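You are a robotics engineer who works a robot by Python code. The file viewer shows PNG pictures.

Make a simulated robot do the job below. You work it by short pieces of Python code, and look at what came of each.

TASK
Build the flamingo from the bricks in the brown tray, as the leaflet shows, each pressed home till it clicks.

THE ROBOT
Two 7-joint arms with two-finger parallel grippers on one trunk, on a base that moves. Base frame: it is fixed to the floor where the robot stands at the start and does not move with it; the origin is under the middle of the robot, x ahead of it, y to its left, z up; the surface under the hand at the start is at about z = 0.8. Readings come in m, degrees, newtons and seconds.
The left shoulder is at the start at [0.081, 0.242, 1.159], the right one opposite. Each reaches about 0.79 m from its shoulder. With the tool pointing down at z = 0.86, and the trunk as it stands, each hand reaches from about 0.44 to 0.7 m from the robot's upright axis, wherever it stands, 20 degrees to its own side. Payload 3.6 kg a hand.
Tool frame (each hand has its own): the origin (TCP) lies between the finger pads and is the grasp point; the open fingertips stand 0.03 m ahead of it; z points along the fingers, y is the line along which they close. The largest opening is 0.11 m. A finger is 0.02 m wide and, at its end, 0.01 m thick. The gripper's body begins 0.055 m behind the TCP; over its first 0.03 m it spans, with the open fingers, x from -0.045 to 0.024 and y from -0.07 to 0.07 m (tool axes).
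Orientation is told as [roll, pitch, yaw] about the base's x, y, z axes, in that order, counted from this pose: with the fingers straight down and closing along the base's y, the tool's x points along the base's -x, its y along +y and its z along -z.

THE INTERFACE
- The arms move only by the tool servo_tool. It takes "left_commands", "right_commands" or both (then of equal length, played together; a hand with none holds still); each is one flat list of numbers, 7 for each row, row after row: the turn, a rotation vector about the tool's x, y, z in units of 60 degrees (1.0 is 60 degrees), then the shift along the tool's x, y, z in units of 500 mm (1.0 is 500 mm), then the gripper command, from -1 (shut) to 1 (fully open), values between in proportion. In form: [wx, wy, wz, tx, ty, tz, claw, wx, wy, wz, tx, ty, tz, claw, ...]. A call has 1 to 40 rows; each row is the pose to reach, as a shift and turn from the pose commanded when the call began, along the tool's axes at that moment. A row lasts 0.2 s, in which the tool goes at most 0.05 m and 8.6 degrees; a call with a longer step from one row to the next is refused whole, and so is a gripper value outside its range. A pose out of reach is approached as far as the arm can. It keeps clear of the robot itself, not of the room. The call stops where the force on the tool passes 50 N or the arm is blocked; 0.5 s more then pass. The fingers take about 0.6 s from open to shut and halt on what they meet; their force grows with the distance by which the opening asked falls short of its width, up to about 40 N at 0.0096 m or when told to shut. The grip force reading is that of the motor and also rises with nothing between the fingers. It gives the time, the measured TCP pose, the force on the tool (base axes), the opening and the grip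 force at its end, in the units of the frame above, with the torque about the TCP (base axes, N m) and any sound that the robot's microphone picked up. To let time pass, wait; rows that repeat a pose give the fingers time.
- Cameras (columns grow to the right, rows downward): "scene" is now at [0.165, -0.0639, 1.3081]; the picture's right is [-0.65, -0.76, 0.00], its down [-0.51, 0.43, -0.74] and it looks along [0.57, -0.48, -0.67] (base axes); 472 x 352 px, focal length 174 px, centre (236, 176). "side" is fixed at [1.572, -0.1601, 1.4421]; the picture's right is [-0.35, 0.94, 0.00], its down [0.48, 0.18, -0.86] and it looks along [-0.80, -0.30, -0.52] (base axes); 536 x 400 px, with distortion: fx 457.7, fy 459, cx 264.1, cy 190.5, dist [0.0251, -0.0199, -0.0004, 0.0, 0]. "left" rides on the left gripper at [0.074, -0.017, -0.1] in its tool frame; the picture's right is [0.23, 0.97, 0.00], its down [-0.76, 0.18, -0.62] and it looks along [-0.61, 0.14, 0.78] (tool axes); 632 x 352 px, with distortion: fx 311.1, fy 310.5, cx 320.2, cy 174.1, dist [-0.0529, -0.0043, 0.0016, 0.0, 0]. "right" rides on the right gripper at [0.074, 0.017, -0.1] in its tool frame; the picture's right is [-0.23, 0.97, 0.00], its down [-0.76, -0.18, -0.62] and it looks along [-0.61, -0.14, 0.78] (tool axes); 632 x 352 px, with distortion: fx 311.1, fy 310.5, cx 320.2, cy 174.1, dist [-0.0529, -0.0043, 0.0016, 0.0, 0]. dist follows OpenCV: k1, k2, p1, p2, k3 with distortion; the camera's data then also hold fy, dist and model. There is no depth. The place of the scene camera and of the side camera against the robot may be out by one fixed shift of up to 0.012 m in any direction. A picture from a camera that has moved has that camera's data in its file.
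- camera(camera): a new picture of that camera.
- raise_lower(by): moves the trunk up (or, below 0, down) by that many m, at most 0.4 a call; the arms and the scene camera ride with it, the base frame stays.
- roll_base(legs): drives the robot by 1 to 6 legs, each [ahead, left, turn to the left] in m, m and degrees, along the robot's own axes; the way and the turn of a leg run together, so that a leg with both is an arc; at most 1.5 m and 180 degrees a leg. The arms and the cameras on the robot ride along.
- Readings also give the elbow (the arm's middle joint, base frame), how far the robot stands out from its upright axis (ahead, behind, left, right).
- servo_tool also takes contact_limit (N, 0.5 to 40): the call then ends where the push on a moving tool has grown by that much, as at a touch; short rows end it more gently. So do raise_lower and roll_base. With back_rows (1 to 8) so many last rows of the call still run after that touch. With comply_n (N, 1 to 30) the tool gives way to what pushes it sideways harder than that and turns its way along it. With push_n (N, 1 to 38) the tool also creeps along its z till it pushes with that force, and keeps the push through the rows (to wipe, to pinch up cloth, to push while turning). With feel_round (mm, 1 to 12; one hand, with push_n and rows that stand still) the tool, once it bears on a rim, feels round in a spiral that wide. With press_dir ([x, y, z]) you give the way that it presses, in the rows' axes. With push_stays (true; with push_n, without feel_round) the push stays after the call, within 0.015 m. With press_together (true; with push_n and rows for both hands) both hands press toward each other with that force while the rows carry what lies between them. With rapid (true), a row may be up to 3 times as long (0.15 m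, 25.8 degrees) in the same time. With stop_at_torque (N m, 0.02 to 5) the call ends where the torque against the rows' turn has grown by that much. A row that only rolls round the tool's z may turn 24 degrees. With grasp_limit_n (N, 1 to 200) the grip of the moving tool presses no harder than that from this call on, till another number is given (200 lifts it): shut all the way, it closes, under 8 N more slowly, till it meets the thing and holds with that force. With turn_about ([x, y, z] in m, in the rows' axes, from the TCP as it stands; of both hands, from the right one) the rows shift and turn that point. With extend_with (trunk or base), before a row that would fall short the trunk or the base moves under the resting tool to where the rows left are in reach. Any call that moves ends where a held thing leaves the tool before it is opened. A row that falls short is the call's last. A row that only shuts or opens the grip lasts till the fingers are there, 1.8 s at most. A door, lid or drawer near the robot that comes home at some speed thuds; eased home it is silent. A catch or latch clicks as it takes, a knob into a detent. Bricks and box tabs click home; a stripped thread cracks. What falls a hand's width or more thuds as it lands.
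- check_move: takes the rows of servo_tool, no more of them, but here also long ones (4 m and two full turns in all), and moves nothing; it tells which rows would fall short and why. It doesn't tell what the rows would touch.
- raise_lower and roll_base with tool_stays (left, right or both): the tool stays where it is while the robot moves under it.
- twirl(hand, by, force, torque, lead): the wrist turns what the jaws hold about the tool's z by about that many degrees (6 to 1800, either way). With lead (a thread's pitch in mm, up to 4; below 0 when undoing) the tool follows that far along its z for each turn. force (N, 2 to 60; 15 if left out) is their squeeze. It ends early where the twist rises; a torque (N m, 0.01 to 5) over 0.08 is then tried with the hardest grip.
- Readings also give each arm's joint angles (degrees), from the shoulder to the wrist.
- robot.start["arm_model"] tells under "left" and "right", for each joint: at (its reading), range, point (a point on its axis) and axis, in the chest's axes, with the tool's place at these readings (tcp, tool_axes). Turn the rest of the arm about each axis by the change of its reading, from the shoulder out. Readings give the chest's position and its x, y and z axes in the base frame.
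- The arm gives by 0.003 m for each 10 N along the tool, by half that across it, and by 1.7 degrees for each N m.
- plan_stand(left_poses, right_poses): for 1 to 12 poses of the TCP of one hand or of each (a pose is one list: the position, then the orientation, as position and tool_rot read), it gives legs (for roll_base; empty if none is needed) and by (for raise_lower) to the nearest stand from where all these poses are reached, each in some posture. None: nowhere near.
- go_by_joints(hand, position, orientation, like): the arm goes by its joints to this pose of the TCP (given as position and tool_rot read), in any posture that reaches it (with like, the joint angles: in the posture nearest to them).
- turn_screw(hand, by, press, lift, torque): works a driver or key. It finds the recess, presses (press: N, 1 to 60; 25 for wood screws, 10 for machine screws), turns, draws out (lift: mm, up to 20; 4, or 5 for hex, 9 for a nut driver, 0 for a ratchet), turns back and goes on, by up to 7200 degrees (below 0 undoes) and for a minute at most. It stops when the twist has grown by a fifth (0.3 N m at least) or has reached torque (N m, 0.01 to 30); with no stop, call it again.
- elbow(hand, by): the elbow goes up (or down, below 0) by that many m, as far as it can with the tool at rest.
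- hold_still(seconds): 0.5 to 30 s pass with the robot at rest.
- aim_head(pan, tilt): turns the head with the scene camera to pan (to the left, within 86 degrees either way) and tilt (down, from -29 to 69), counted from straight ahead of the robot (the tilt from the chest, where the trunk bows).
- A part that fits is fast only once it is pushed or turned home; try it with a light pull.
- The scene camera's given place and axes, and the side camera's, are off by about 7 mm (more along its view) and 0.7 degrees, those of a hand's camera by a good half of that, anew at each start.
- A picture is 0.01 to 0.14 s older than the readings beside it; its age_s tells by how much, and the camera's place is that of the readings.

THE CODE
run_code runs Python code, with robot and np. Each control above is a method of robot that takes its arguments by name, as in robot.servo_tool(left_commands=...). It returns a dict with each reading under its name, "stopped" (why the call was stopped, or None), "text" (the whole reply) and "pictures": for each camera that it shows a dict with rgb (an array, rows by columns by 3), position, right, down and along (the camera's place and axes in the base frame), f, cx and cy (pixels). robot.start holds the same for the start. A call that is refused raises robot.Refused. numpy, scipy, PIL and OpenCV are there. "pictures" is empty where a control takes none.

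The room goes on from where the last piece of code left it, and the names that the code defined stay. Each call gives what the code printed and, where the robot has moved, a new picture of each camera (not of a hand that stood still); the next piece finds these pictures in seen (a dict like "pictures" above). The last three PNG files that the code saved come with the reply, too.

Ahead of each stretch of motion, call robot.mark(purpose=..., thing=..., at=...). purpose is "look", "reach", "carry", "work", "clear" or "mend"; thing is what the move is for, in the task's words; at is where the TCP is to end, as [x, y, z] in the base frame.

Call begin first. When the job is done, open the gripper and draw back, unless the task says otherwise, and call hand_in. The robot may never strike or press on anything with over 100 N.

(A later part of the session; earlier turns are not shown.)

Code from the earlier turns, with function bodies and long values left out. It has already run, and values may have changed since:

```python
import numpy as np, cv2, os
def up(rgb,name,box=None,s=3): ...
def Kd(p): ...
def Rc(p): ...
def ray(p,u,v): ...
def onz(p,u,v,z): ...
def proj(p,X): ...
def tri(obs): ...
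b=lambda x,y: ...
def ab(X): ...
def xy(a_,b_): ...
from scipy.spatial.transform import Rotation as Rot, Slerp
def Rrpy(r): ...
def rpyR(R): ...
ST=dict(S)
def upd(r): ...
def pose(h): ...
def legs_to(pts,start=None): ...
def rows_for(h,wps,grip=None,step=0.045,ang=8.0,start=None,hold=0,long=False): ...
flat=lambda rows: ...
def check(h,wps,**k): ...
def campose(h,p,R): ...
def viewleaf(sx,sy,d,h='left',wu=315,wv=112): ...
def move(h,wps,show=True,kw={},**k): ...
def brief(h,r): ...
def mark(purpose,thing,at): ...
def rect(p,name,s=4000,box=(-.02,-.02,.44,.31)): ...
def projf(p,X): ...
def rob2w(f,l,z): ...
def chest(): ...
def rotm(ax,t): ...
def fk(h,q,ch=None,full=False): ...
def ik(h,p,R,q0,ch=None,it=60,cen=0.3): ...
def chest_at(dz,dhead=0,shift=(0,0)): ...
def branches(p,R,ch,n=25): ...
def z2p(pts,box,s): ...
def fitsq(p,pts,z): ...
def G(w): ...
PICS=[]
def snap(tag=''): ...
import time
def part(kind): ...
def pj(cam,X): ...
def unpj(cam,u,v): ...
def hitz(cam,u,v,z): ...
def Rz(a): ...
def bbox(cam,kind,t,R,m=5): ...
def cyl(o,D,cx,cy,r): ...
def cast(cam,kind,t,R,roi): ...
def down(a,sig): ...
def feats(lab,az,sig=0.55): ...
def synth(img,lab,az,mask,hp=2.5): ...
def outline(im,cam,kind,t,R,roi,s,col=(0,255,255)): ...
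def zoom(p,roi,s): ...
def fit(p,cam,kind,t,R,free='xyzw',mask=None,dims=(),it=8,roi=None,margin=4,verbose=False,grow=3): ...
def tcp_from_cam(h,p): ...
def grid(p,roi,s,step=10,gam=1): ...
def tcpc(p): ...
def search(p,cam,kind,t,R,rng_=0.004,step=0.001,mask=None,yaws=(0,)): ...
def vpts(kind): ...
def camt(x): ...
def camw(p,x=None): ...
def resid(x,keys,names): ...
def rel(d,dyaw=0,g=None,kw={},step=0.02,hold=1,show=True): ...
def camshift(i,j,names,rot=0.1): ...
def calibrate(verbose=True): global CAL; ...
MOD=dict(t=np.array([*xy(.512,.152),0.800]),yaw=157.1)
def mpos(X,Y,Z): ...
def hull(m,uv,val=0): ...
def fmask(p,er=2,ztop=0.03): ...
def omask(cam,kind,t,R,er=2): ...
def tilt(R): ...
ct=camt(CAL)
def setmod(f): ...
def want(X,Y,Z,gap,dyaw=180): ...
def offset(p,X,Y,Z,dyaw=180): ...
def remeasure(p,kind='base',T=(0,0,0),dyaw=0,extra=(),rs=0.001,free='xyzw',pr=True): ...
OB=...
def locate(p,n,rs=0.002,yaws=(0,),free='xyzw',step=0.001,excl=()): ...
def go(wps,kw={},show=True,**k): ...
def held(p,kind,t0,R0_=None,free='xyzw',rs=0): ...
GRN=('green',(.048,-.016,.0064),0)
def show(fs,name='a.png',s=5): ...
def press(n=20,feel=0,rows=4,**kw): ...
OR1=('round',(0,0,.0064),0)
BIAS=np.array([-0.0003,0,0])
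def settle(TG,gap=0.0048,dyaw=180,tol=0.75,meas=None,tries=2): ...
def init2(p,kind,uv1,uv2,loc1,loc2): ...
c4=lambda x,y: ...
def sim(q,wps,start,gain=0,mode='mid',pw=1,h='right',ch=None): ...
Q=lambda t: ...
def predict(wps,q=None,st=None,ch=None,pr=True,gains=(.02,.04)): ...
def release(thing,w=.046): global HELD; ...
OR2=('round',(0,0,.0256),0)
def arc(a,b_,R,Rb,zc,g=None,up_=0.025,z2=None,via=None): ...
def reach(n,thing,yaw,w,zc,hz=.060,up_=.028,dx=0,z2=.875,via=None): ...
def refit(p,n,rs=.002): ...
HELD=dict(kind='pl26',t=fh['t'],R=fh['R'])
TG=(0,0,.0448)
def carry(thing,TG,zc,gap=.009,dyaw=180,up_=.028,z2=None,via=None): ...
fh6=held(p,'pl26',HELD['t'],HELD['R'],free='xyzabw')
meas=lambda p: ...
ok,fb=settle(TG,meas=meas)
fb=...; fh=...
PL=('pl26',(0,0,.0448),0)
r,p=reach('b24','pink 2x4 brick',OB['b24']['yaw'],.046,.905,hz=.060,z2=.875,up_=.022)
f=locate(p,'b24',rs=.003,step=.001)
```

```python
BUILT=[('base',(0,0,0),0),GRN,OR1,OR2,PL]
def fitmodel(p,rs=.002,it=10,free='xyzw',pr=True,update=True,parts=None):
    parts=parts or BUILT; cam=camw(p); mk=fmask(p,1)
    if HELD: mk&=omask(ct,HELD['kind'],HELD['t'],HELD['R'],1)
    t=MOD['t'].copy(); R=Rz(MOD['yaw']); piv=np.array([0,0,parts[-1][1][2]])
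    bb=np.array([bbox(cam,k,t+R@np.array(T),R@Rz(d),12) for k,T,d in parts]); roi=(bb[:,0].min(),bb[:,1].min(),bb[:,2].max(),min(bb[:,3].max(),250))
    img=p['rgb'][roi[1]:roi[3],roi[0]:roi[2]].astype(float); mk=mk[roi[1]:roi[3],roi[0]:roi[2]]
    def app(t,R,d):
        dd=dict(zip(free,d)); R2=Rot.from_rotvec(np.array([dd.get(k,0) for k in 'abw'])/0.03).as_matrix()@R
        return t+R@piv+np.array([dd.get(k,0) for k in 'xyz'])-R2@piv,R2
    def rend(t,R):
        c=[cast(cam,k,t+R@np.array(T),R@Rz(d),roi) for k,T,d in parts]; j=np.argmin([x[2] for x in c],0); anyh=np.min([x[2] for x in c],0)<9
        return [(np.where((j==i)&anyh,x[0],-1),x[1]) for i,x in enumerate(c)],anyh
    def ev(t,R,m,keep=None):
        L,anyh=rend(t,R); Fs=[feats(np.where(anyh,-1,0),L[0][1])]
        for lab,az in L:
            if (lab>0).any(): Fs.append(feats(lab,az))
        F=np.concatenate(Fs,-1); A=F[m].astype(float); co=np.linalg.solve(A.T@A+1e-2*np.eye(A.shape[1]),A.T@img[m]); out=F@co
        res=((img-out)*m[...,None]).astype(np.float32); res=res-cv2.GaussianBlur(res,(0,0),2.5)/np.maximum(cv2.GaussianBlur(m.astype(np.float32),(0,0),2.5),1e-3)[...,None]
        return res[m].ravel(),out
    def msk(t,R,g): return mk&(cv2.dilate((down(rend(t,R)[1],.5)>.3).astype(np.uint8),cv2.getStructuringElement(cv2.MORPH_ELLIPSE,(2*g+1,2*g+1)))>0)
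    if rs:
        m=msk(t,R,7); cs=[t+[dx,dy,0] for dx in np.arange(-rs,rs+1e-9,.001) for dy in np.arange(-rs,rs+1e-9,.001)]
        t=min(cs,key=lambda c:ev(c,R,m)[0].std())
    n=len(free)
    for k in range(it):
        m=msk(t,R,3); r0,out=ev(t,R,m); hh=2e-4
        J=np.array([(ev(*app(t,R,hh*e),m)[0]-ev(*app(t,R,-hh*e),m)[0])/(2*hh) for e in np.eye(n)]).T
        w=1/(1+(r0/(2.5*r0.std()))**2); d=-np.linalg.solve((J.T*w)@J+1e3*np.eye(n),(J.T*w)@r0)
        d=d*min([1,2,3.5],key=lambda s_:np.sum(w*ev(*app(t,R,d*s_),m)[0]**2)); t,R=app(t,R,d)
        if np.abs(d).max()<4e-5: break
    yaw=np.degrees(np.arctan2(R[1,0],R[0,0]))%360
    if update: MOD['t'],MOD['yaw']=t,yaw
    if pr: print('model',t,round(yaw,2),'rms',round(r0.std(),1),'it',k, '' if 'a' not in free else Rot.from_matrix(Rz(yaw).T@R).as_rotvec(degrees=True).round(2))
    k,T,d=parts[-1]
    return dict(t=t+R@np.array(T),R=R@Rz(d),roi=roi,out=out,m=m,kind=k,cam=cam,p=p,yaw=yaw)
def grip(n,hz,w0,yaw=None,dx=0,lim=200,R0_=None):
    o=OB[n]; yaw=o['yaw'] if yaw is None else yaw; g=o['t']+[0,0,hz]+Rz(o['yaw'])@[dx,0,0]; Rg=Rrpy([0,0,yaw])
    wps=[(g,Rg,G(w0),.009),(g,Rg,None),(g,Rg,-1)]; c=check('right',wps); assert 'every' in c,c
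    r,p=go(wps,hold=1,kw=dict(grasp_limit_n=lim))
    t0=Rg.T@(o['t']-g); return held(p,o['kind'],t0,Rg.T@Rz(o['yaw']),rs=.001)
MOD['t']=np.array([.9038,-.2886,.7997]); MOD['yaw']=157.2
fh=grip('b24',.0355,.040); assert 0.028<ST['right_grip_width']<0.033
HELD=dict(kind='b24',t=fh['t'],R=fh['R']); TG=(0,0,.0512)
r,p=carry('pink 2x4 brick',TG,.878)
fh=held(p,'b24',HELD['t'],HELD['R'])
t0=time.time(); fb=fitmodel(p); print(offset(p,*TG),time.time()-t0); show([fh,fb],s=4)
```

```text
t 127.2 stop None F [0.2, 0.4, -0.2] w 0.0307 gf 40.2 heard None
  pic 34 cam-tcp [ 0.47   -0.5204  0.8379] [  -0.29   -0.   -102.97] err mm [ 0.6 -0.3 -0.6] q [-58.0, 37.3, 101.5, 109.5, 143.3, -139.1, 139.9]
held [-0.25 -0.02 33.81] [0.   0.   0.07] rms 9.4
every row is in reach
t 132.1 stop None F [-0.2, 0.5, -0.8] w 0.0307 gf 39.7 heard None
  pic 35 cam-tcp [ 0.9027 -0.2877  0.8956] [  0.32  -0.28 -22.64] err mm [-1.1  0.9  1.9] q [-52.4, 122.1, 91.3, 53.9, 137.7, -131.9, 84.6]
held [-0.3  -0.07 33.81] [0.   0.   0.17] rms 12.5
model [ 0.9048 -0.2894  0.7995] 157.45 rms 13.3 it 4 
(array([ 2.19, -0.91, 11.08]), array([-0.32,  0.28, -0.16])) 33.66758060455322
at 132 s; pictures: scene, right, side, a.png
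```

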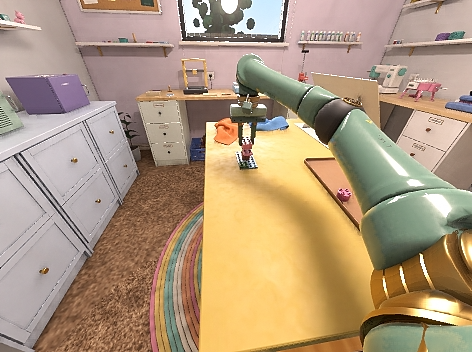

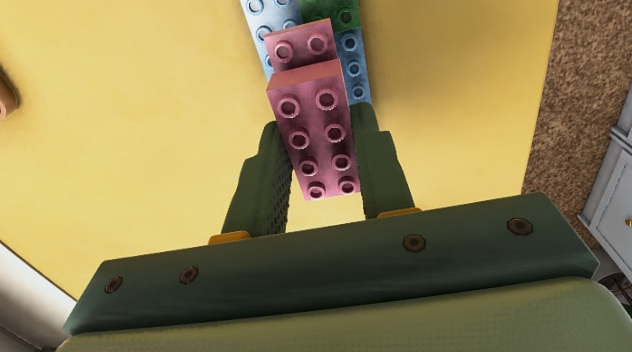

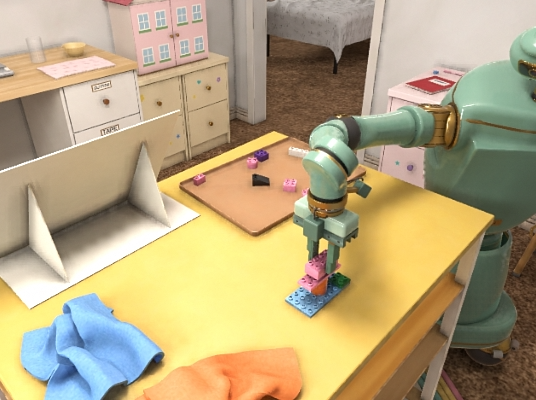

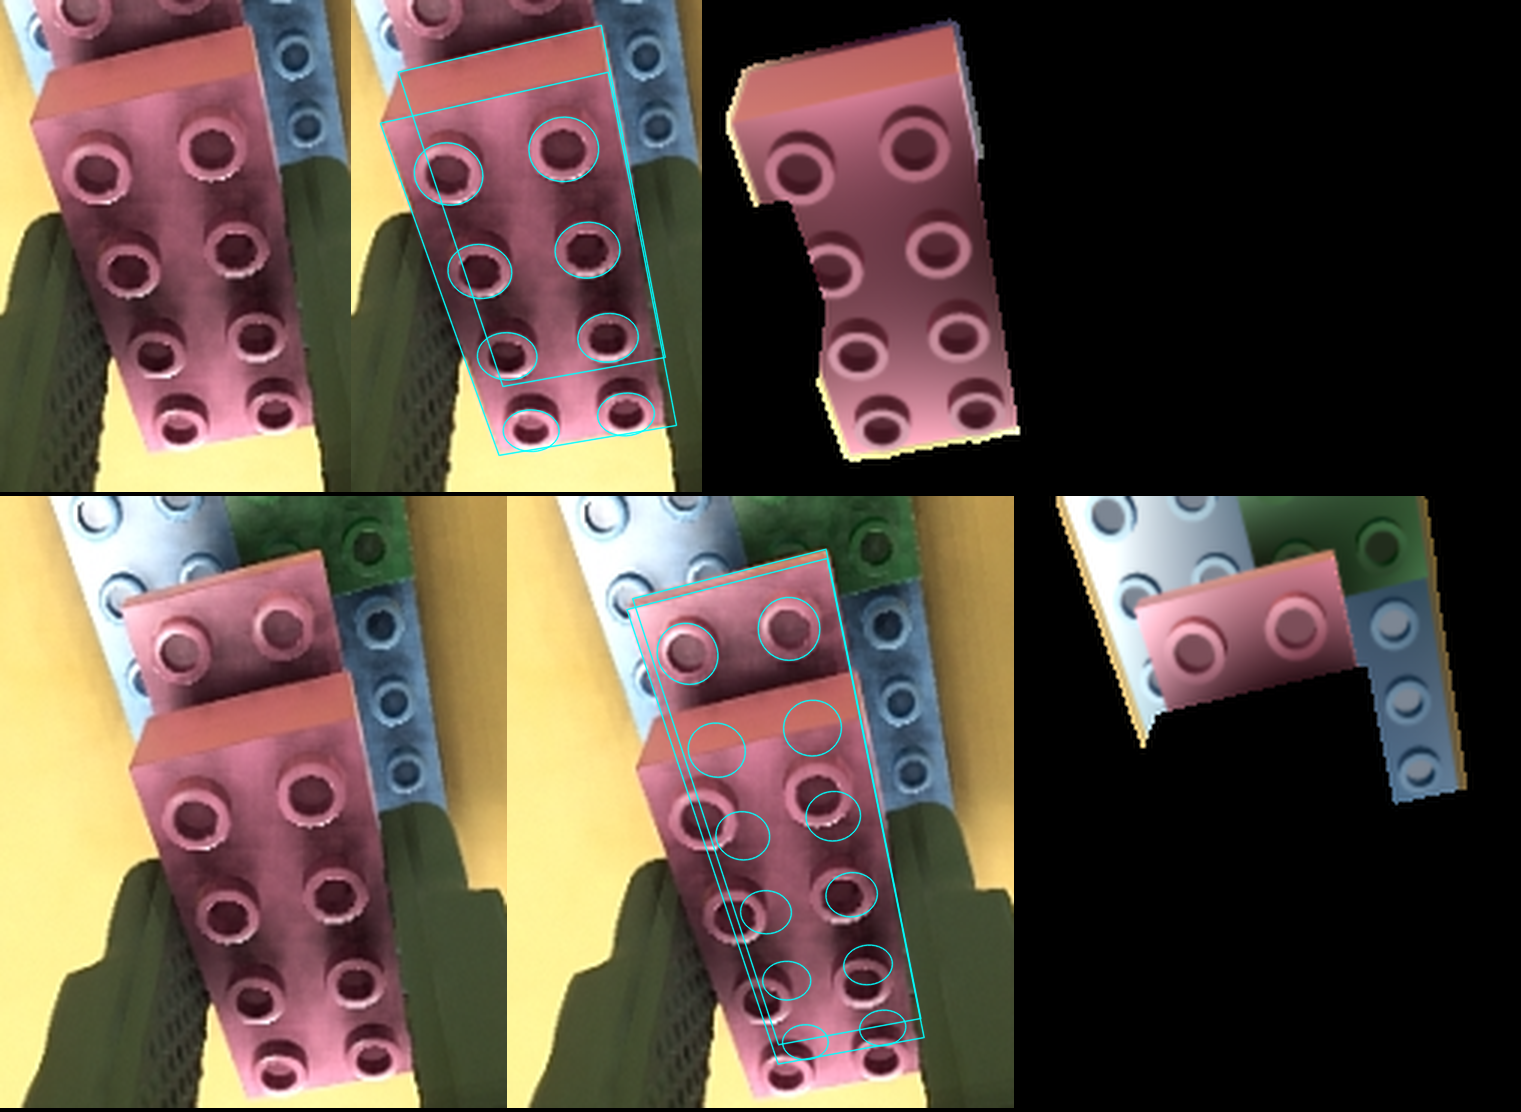

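```python
BIAS=np.array([-0.0001,0.0001,0])
meas=lambda p: fitmodel(p,rs=.001)
ok,fb=settle(TG,meas=meas,tries=1); print(ok)
```

```text
t 133.1 stop None F [1.1, 0.5, -0.3] w 0.0307 gf 39.9 heard None
  pic 36 cam-tcp [ 0.903  -0.2877  0.8888] [ -0.32  -0.27 -22.33] err mm [-1.7  1.7 -0.5] q [-53.0, 122.5, 90.9, 53.2, 136.9, -131.1, 83.3]
model [ 0.9027 -0.2877  0.7999] 157.59 rms 13.5 it 9 
offset [-0.69  0.12  3.83] [0.32 0.27 0.02]
True
at 133 s; pictures: scene, right, side
```

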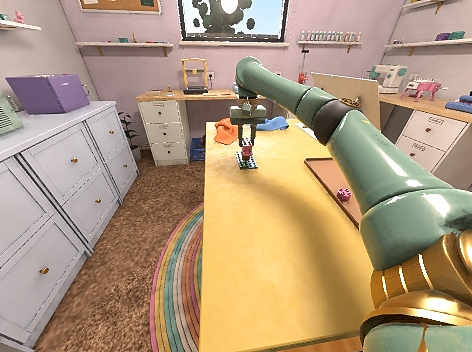

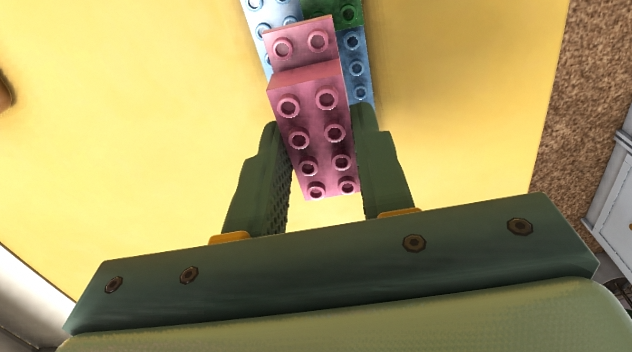

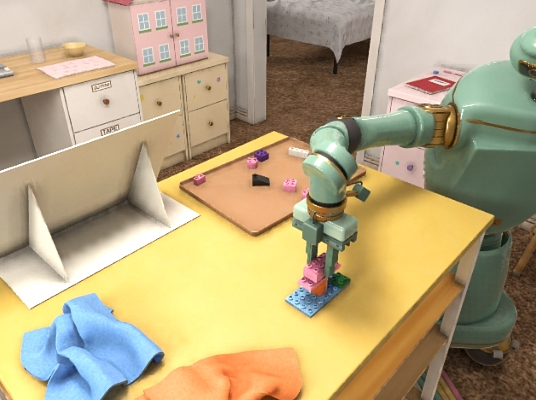

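```python
mark('work','pink 2x4 brick',want(*TG,0)[0])
r,p=press(28,rows=5); fb=fitmodel(p,rs=0); print(offset(p,*TG)); fh=held(p,'b24',HELD['t'],HELD['R'],free='xyzabw')
up(p['rgb'],'a.png',(220,0,420,220),5)
```

```text
t 134.3 stop None F [4.4, -4.7, 25.6] T [-0.14, 0.02, 0.0] w 0.0307 HEARD None went None
  pic 37 cam-tcp [ 0.9038 -0.2877  0.8851] [ -0.06  -0.65 -22.35]
model [ 0.9041 -0.2872  0.7985] 158.8 rms 16.4 it 9 
(array([-0.49,  0.6 ,  1.52]), array([ 0.07,  0.65, -1.21]))
held [-0.3  0.2 33.9] [-0.87  0.15  0.05] rms 10.7
at 134 s; pictures: scene, right, side, a.png
```

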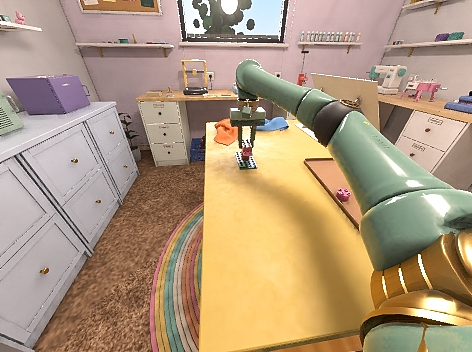

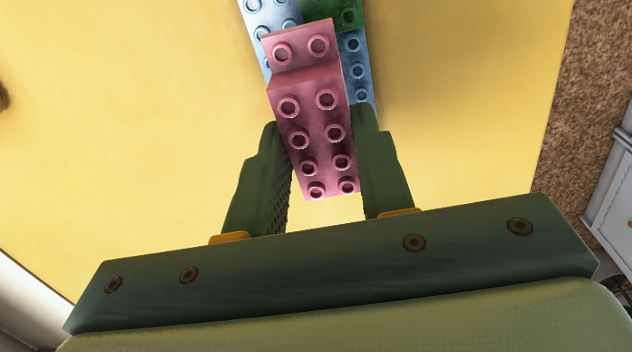

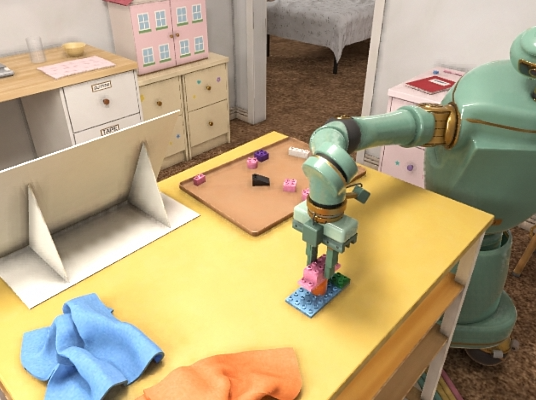

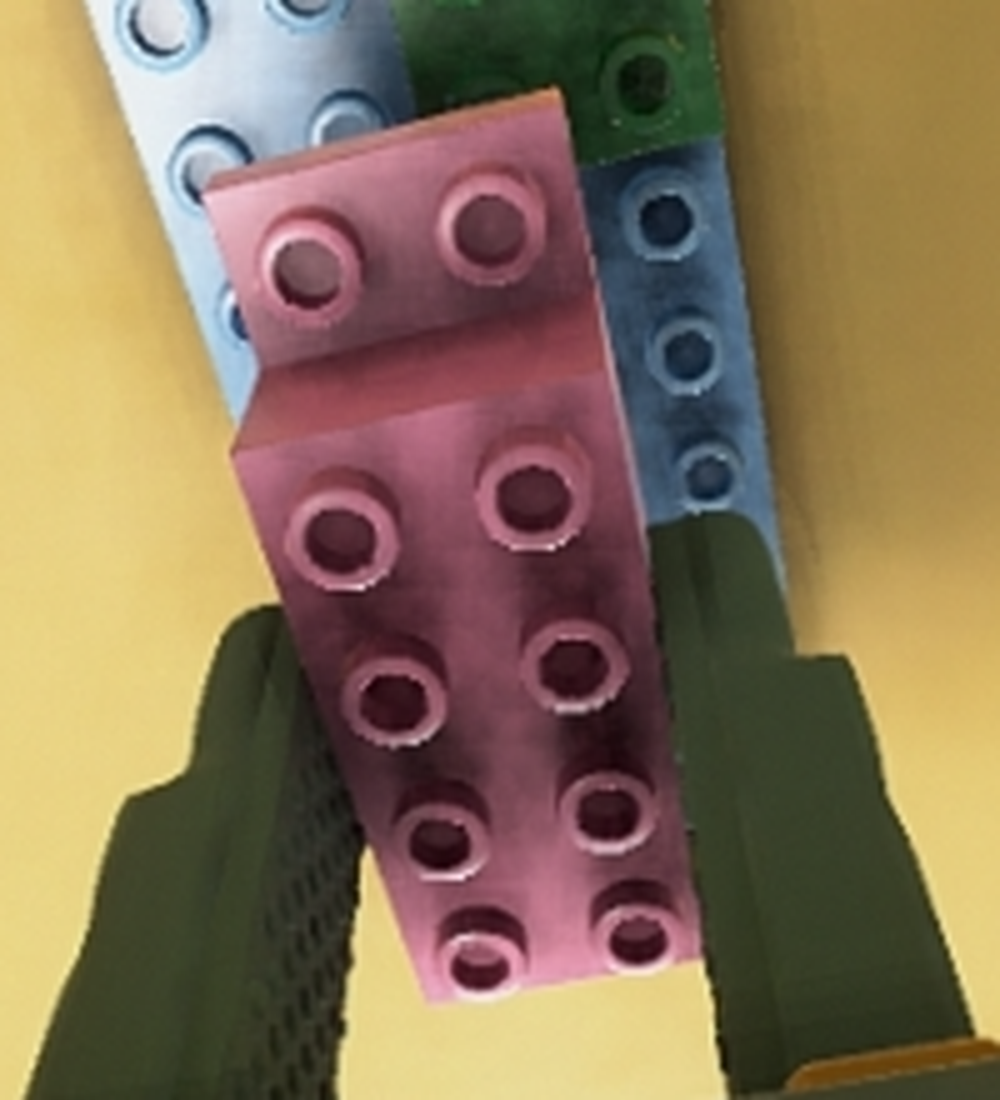

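```python
MOD['t']=np.array([.9035,-.2877,.7995]); MOD['yaw']=157.6
fb=fitmodel(p,rs=.001,free='xyzabw'); print(offset(p,*TG))
mk=fmask(p,1)&omask(ct,HELD['kind'],HELD['t'],HELD['R'],1)
fp=fit(p,camw(p),'pl26',fb['t'],fb['R'],mask=mk,it=12); a,R=tcpc(p); print('pl26 in tool',R.T@(fp['t']-a)*1000,fp['yaw'],fp['rms'])
show([fb,fp],s=4)
up(robot.camera(camera='side')['pictures']['side']['rgb'],'b.png',(270,230,370,330),8)
```

```text
model [ 0.9044 -0.2879  0.7995] 157.78 rms 11.1 it 3 [ 0.03 -0.03  0.  ]
(array([0.04, 0.15, 0.54]), array([ 0.06,  0.65, -0.2 ]))
pl26 in tool [-0.253   0.1153 40.7951] 157.71918534823436 11.470688
at 134 s; pictures: a.png, b.png
```

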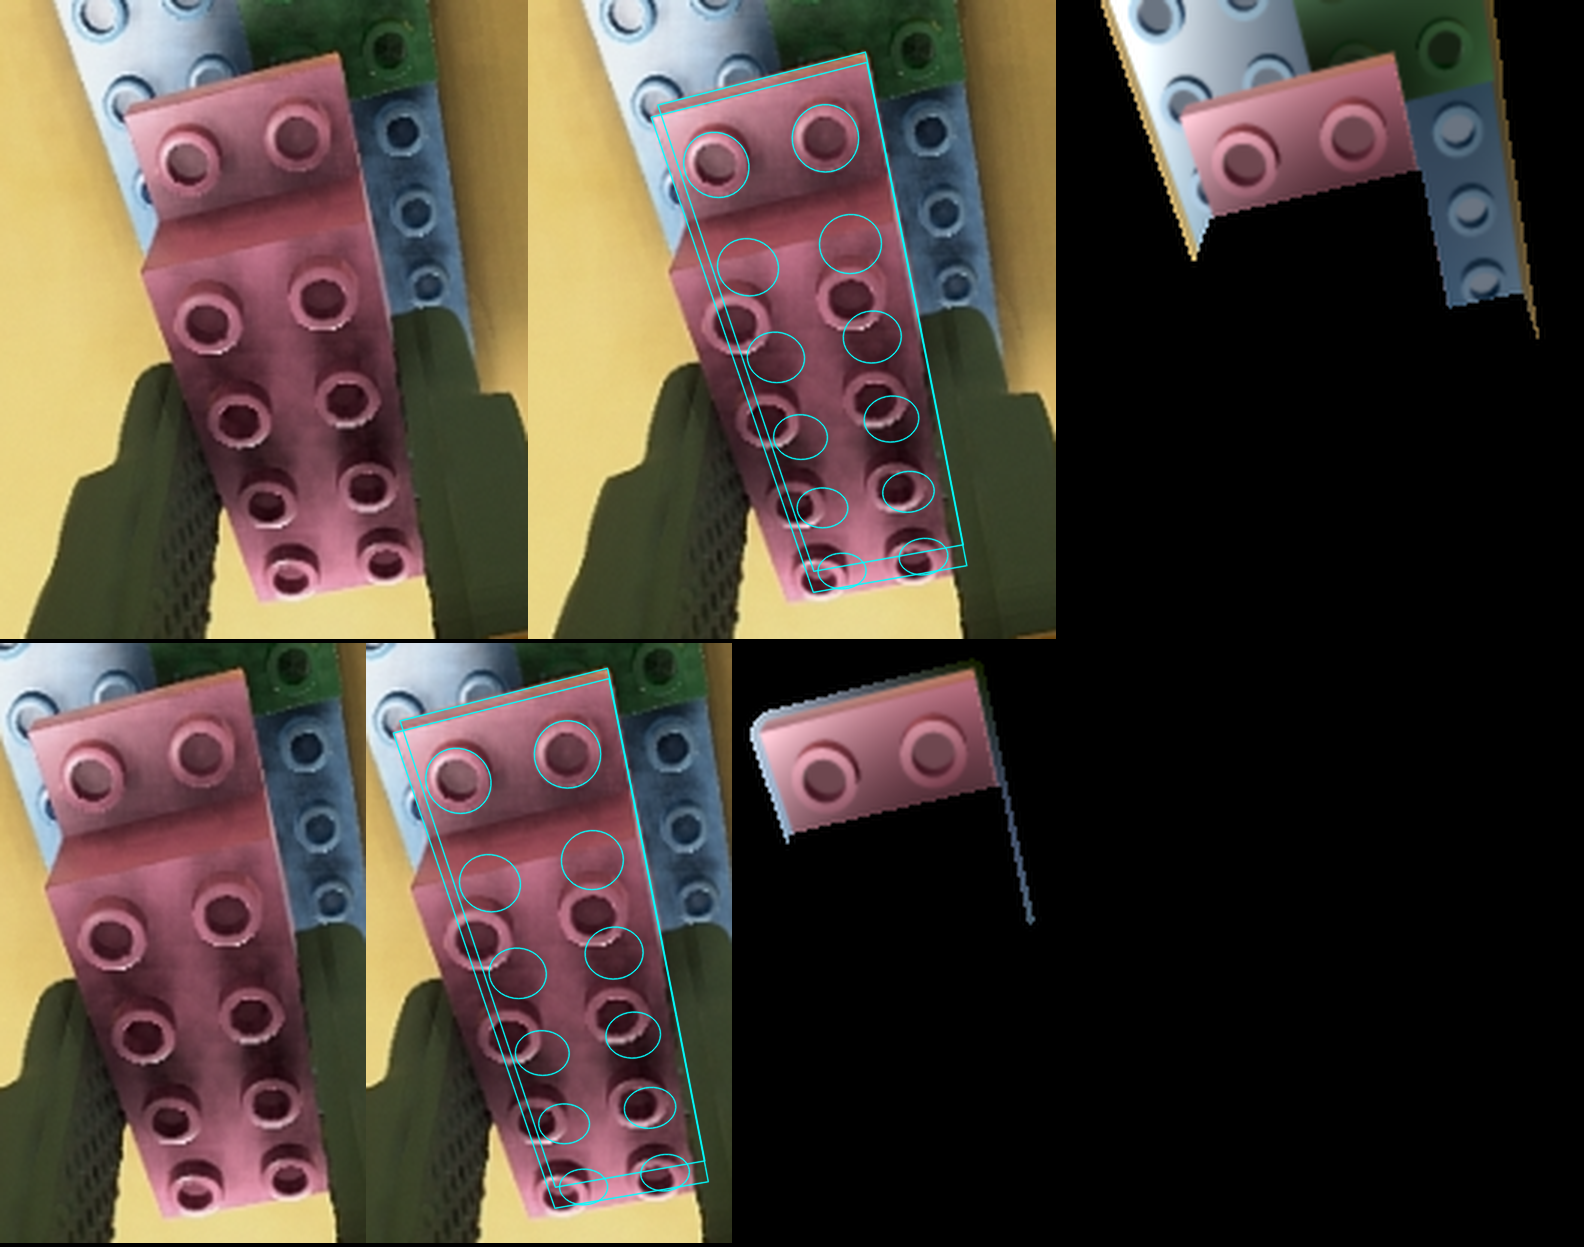

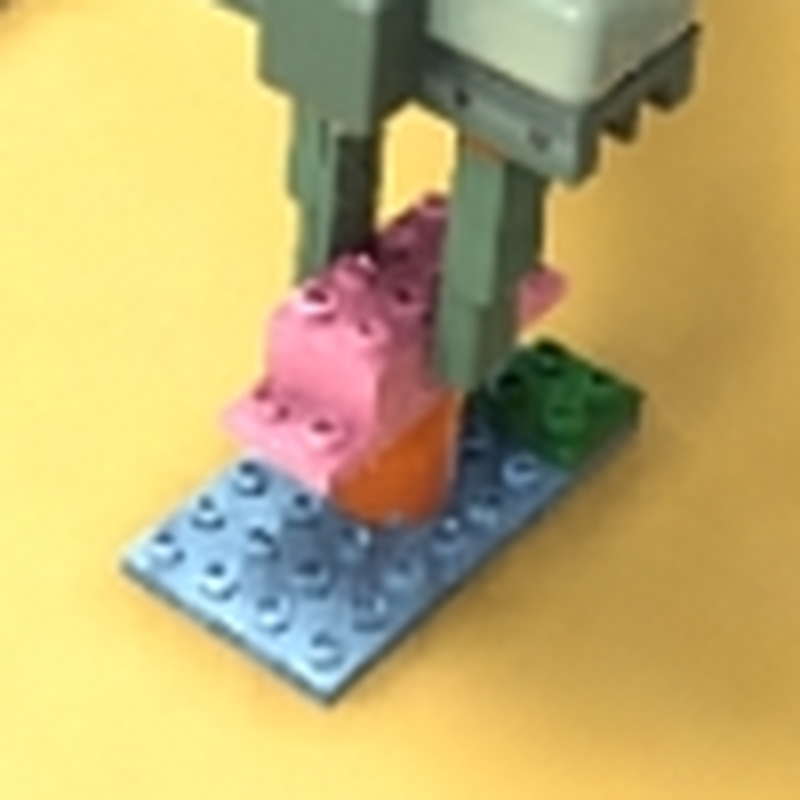

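```python
r,p=press(36,rows=5); fb=fitmodel(p,rs=.001); print(offset(p,*TG))
```

```text
t 135.5 stop None F [5.3, -6.2, 35.0] T [-0.2, 0.04, -0.04] w 0.0307 HEARD click went None
  pic 38 cam-tcp [ 0.9028 -0.2877  0.8834] [ -0.02  -0.77 -22.43]
model [ 0.9037 -0.2879  0.7981] 157.93 rms 12.0 it 6 
(array([0.16, 0.18, 0.3 ]), array([ 0.02,  0.77, -0.42]))
at 136 s; pictures: scene, side
```

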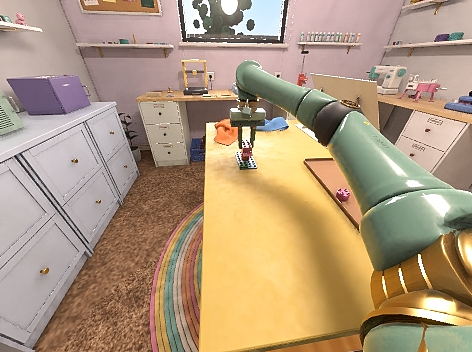

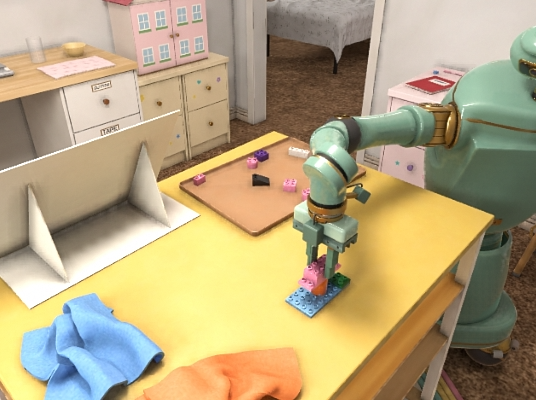

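```python
r,p=release('pink 2x4 brick')
B24=('b24',(0,0,.0512),0); BUILT.append(B24)
fb=fitmodel(p,rs=.001)
f=locate(PICS[33],'white',rs=.002)
r,p=reach('white','white slope',OB['white']['yaw'],.080,.922,hz=.060,z2=.875,up_=.028,dx=.002)
f=locate(p,'white',rs=.003,step=.001); show([f],s=4)
```

```text
t 137.2 stop None F [0.0, 1.2, 0.0] w 0.0458 gf 0.1 heard None
  pic 39 cam-tcp [ 0.9037 -0.2892  0.8829] [ -0.07  -0.08 -22.46] err mm [ 0.9 -1.5  0.5] q [-53.0, 122.1, 89.5, 53.6, 136.5, -129.1, 82.2]
model [ 0.9038 -0.2886  0.7986] 157.64 rms 11.6 it 5 
white [ 0.3504 -0.4909  0.803 ] -6.48 rms 8.8 | free z [ 0.351  -0.4908  0.8035] -6.47 in tool [   4.9 -125.    57.6]
right hand would fall short: row 16, 17, 18, 19, 20, 21 (row 16: joint 2, 5 at its end (1 is at the shoulder); short by 0.012 m and 0.0 degrees; another posture of the arm reaches the last pose; with extend_with the robot looks for a place from which the rows are in reach)
Traceback (most recent call last):
  File "code59", line 6, in <module>
    r,p=reach('white','white slope',OB['white']['yaw'],.080,.922,hz=.060,z2=.875,up_=.028,dx=.002)
        ~~~~~^^^^^^^^^^^^^^^^^^^^^^^^^^^^^^^^^^^^^^^^^^^^^^^^^^^^^^^^^^^^^^^^^^^^^^^^^^^^^^^^^^^^^
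  File "code49", line 10, in reach
    wps=arc(a,hv,R,Rrpy([0,0,yaw]),zc,G(w),up_=up_,z2=z2,via=via); c=check('right',wps); print(c); assert 'every' in c
                                                                                                          ^^^^^^^^^^^^
AssertionError
at 137 s; pictures: scene, right, side
```

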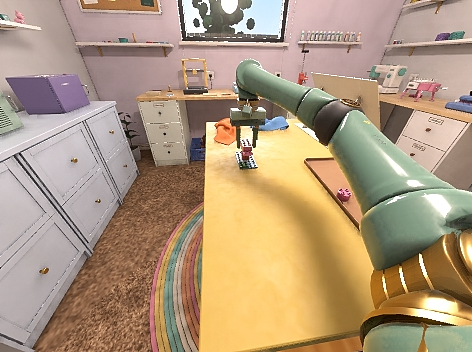

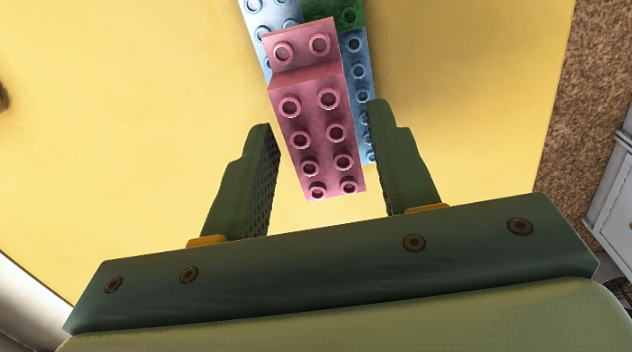

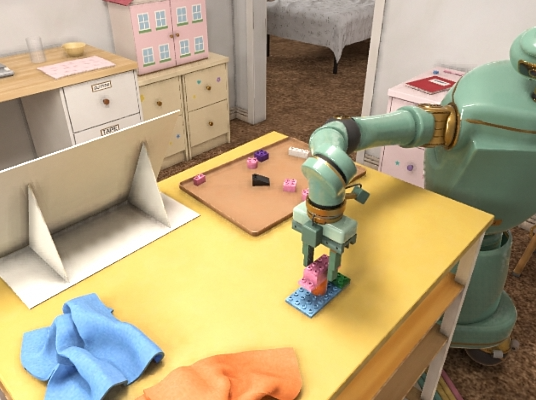

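```python
a,R=tcpc(PICS[-1]); o=OB['white']
for via,z2,hz in((None,.868,.058),((.30,.42,.875),.868,.058),((.27,.47,.872),.866,.056)):
    hv=o['t']+[0,0,hz]; v=None if via is None else [*xy(*via[:2]),via[2]]
    wps=arc(a,hv,R,Rrpy([0,0,o['yaw']]),.918,G(.08),up_=.028,z2=z2,via=v)+[(o['t']+[0,0,.034],Rrpy([0,0,o['yaw']]),None,.02)]
    print(via,check('right',wps)[:150])
for n,(X,Z,y) in dict(white=(-.014,.0704+.034+.022,157),neck=(.016,.128+.034+.022,-22),tile=(.016,.1472+.031+.022,-22)).items():
    mid=[(a+[0,0,.03],Rrpy([0,0,70]))] if y>0 else []
    print(n,check('right',mid+[(mpos(X,0,Z),Rrpy([0,0,y]))],long=True)[:200])
def dist(q): P=fk('right',q,None,True)[2]; return np.linalg.norm(P[5]-P[1])
print([(j,round(dist([0,90,0,j,0,0,0]),3)) for j in(2,10,20,30,40,53)])
```

```text
None every row is in reach
(0.3, 0.42, 0.875) every row is in reach
(0.27, 0.47, 0.872) every row is in reach
white every row is in reach
neck every row is in reach
tile every row is in reach
[(2, np.float64(0.601)), (10, np.float64(0.603)), (20, np.float64(0.601)), (30, np.float64(0.595)), (40, np.float64(0.584)), (53, np.float64(0.563))]
at 137 s; pictures: scene, side
```

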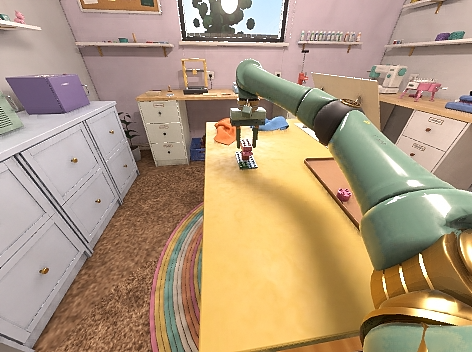

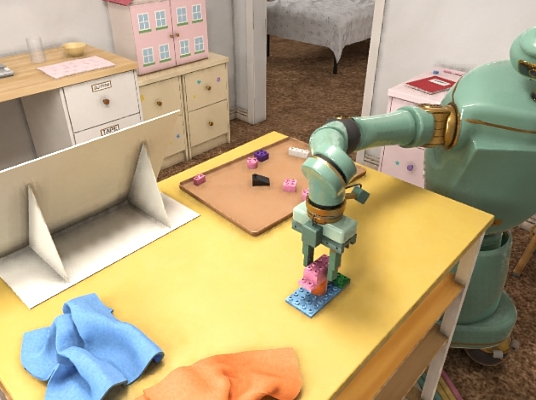

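```python
r,p=reach('white','white slope',OB['white']['yaw'],.080,.919,hz=.058,z2=.868,up_=.029,dx=.002,via=[*xy(.30,.42),.876])
f=locate(p,'white',rs=.003,step=.001); show([f],s=4)
```

```text
every row is in reach
t 142.7 stop None F [-0.3, 0.1, -0.3] w 0.0797 gf 0.1 heard None
  pic 40 cam-tcp [ 0.354  -0.4914  0.8632] [ 0.11  0.42 -6.59] err mm [ 1.6 -0.3  2.2] q [-62.5, 16.6, 109.0, 117.6, 153.3, -143.1, 35.3]
elbow 0.9486 [-0.166  0.498]
white [ 0.3514 -0.4907  0.803 ] -6.48 rms 7.1 | free z [ 0.3512 -0.4907  0.8033] -6.46 in tool [ 2.5  0.3 60. ]
at 143 s; pictures: scene, right, side, a.png
```

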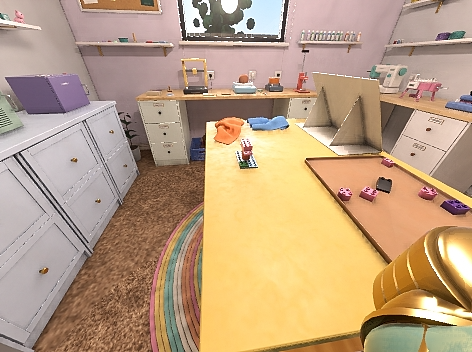

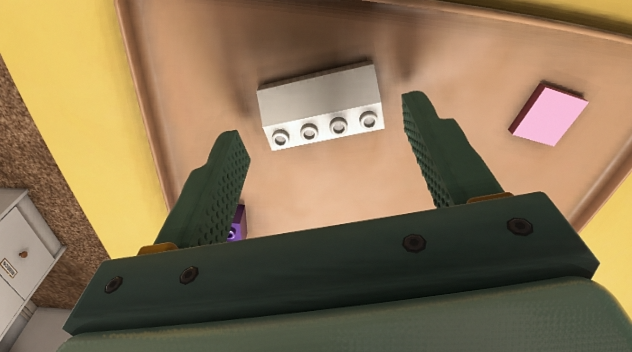

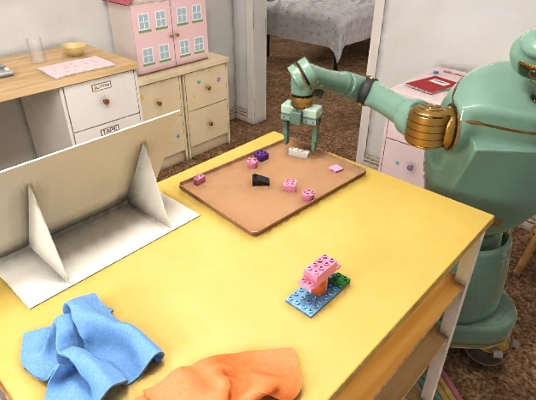

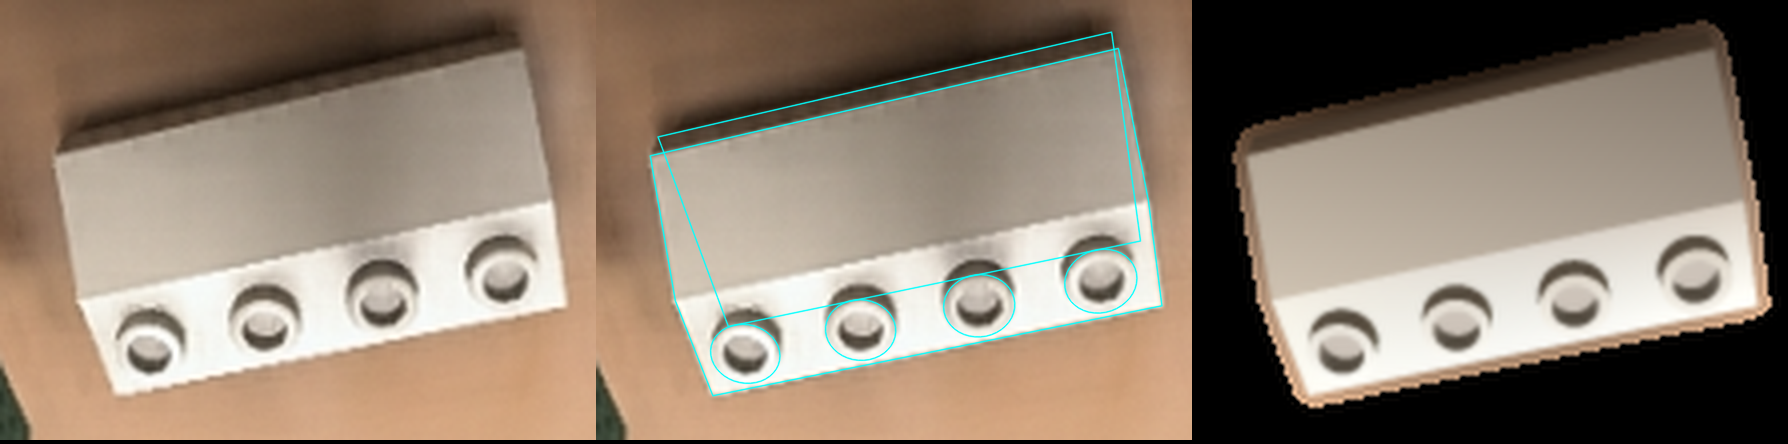

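```python
f=locate(p,'tile',rs=.003)
fh=grip('white',.0338,.073,dx=.002); assert 0.06<ST['right_grip_width']<0.066
HELD=dict(kind='white',t=fh['t'],R=fh['R']); TG=(-.016,0,.0704); MOD['t']=np.array([.9038,-.2884,.7997])
r,p=carry('white slope',TG,.868,gap=.010,dyaw=0,up_=.026,via=[*xy(.30,.42),.878])
fh=held(p,'white',HELD['t'],HELD['R']); show([fh],s=4)
```

```text
tile [ 0.404  -0.3662  0.803 ] -34.3 rms 6.1 | free z [ 0.4033 -0.3668  0.804 ] -34.35 in tool [-35.1 129.4  59.2]
t 144.6 stop None F [0.4, -0.4, -0.3] w 0.0627 gf 40.0 heard None
  pic 41 cam-tcp [ 0.3539 -0.4906  0.8376] [-0.12 -0.36 -5.92] err mm [0.5 0.3 0.8] q [-57.5, 15.6, 106.0, 119.2, 148.5, -142.9, 33.8]
held [ 1.75 -0.05 33.65] [0.   0.   0.41] rms 7.4
every row is in reach
t 150.6 stop None F [-0.3, -0.5, -0.1] w 0.0627 gf 40.0 heard None
  pic 42 cam-tcp [ 0.9142 -0.297   0.9122] [ -0.16   0.03 157.59] err mm [-2.8 -3.  -1.5] q [-50.7, 127.8, 90.1, 41.4, 137.1, -133.7, -101.7]
held [ 1.93  0.03 33.32] [0.   0.   0.38] rms 6.9
at 151 s; pictures: scene, right, side, a.png
```

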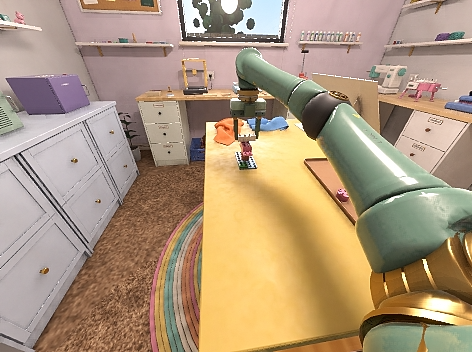

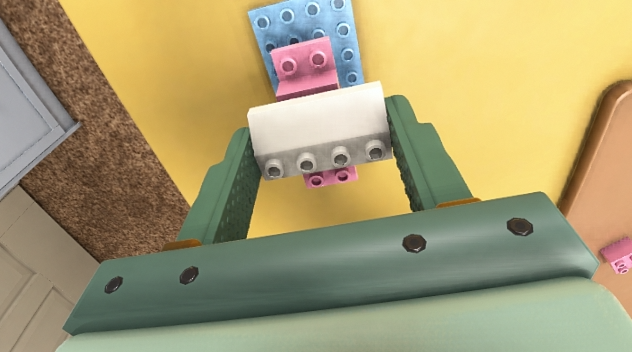

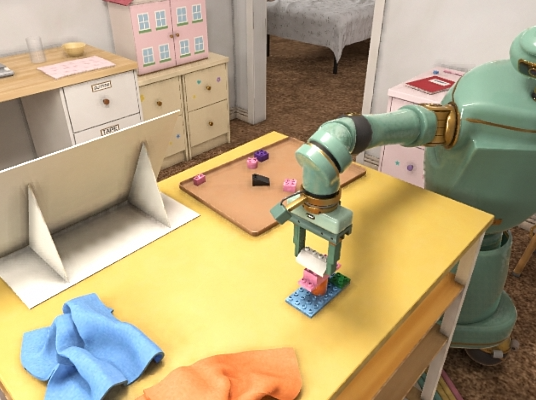

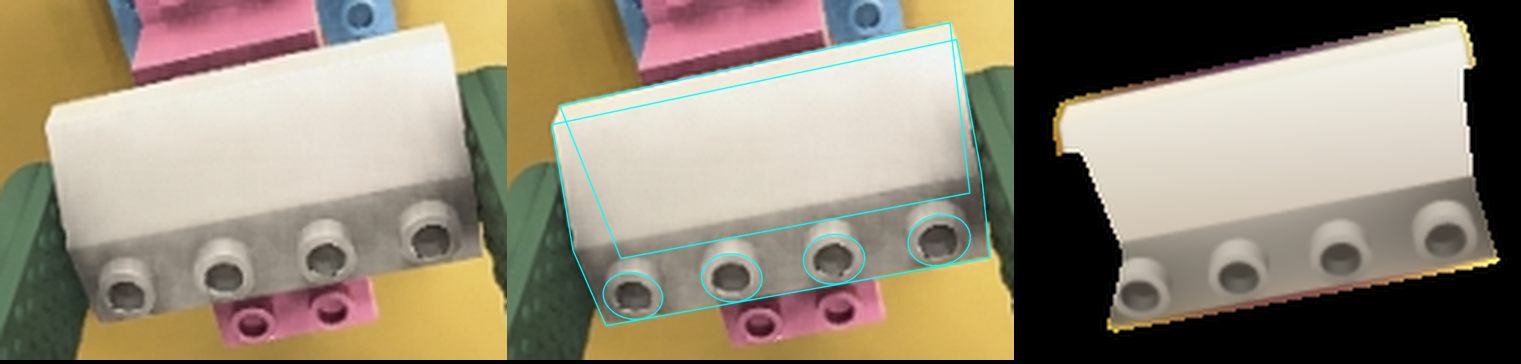

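```python
HELD['t']=(HELD['t']+fh['t'])/2
fb=fitmodel(p,rs=.003); print(offset(p,*TG,0)); show([fb],s=4)
```

```text
model [ 0.9027 -0.2883  0.8008] 157.6 rms 9.8 it 3 
(array([0.19, 3.56, 7.54]), array([-0.16,  0.03, -0.42]))
at 151 s; pictures: a.png
```

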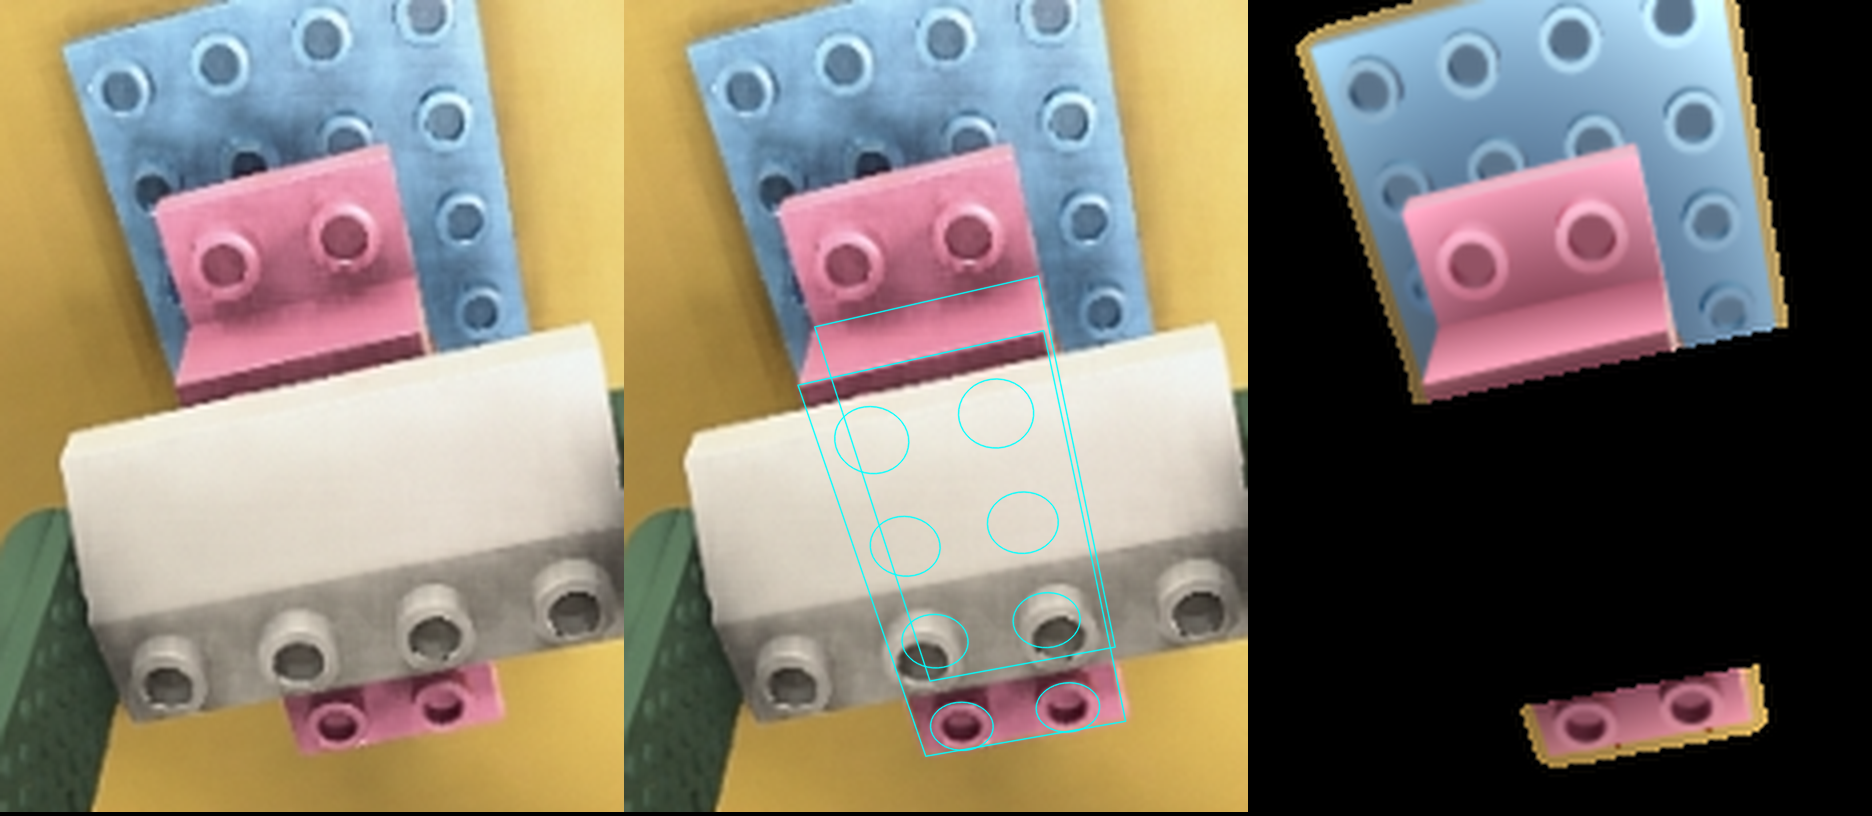

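```python
BIAS=np.zeros(3)
meas=lambda p: fitmodel(p,rs=.002)
ok,fb=settle(TG,gap=.0052,dyaw=0,meas=meas,tries=1); print(ok)
```

```text
t 151.0 stop None F [-0.7, 0.0, 0.2] w 0.0627 gf 39.6 heard None
  pic 43 cam-tcp [ 0.9168 -0.2935  0.9083] [ -0.05  -0.53 158.09] err mm [ 1.   0.3 -1.6] q [-51.1, 128.5, 90.1, 40.2, 137.4, -133.7, -102.5]
model [ 0.9038 -0.2866  0.7992] 157.66 rms 9.8 it 3 
offset [-0.14  1.34  5.23] [-0.05 -0.53  0.02]
False
at 151 s; pictures: scene, side
```

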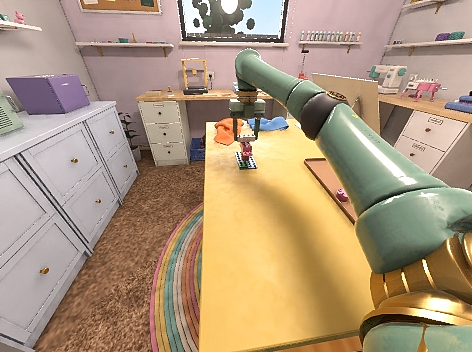

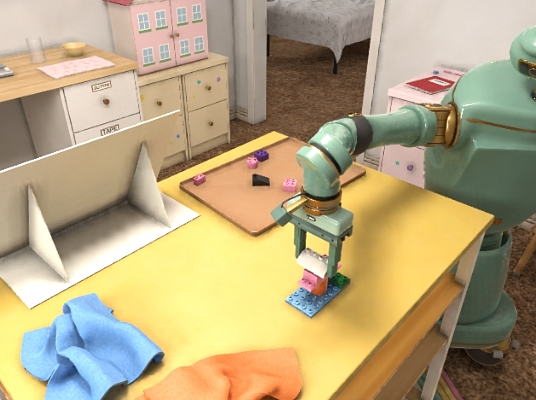

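```python
ok,fb=settle(TG,gap=.0046,dyaw=0,meas=lambda p: fitmodel(p,rs=.001),tries=1); print(ok)
if ok:
    mark('work','white slope',want(*TG,0,0)[0])
    r,p=press(20,rows=5); fb=fitmodel(p,rs=.001); print(offset(p,*TG,0)); up(p['rgb'],'a.png',(220,0,420,220),5)
```

```text
t 151.6 stop None F [0.4, -0.2, -0.5] w 0.0627 gf 40.1 heard None
  pic 44 cam-tcp [ 0.9145 -0.2926  0.9086] [  0.13   0.18 158.11] err mm [-2.4 -0.5  1. ] q [-51.0, 127.8, 90.0, 42.2, 136.8, -133.0, -101.8]
model [ 0.9015 -0.2879  0.7999] 157.6 rms 10.1 it 4 
offset [ 0.31 -0.53  4.89] [0.12 0.18 0.1 ]
True
t 152.8 stop None F [5.1, -2.9, 19.9] T [-0.01, -0.03, -0.03] w 0.0627 HEARD click went None
  pic 45 cam-tcp [ 0.9161 -0.2931  0.9033] [ -0.31   0.68 158.04]
model [ 0.9036 -0.288   0.7993] 157.81 rms 9.9 it 8 
(array([ 0.24, -0.16,  0.16]), array([-0.32,  0.68, -0.18]))
at 153 s; pictures: scene, right, side, a.png
```

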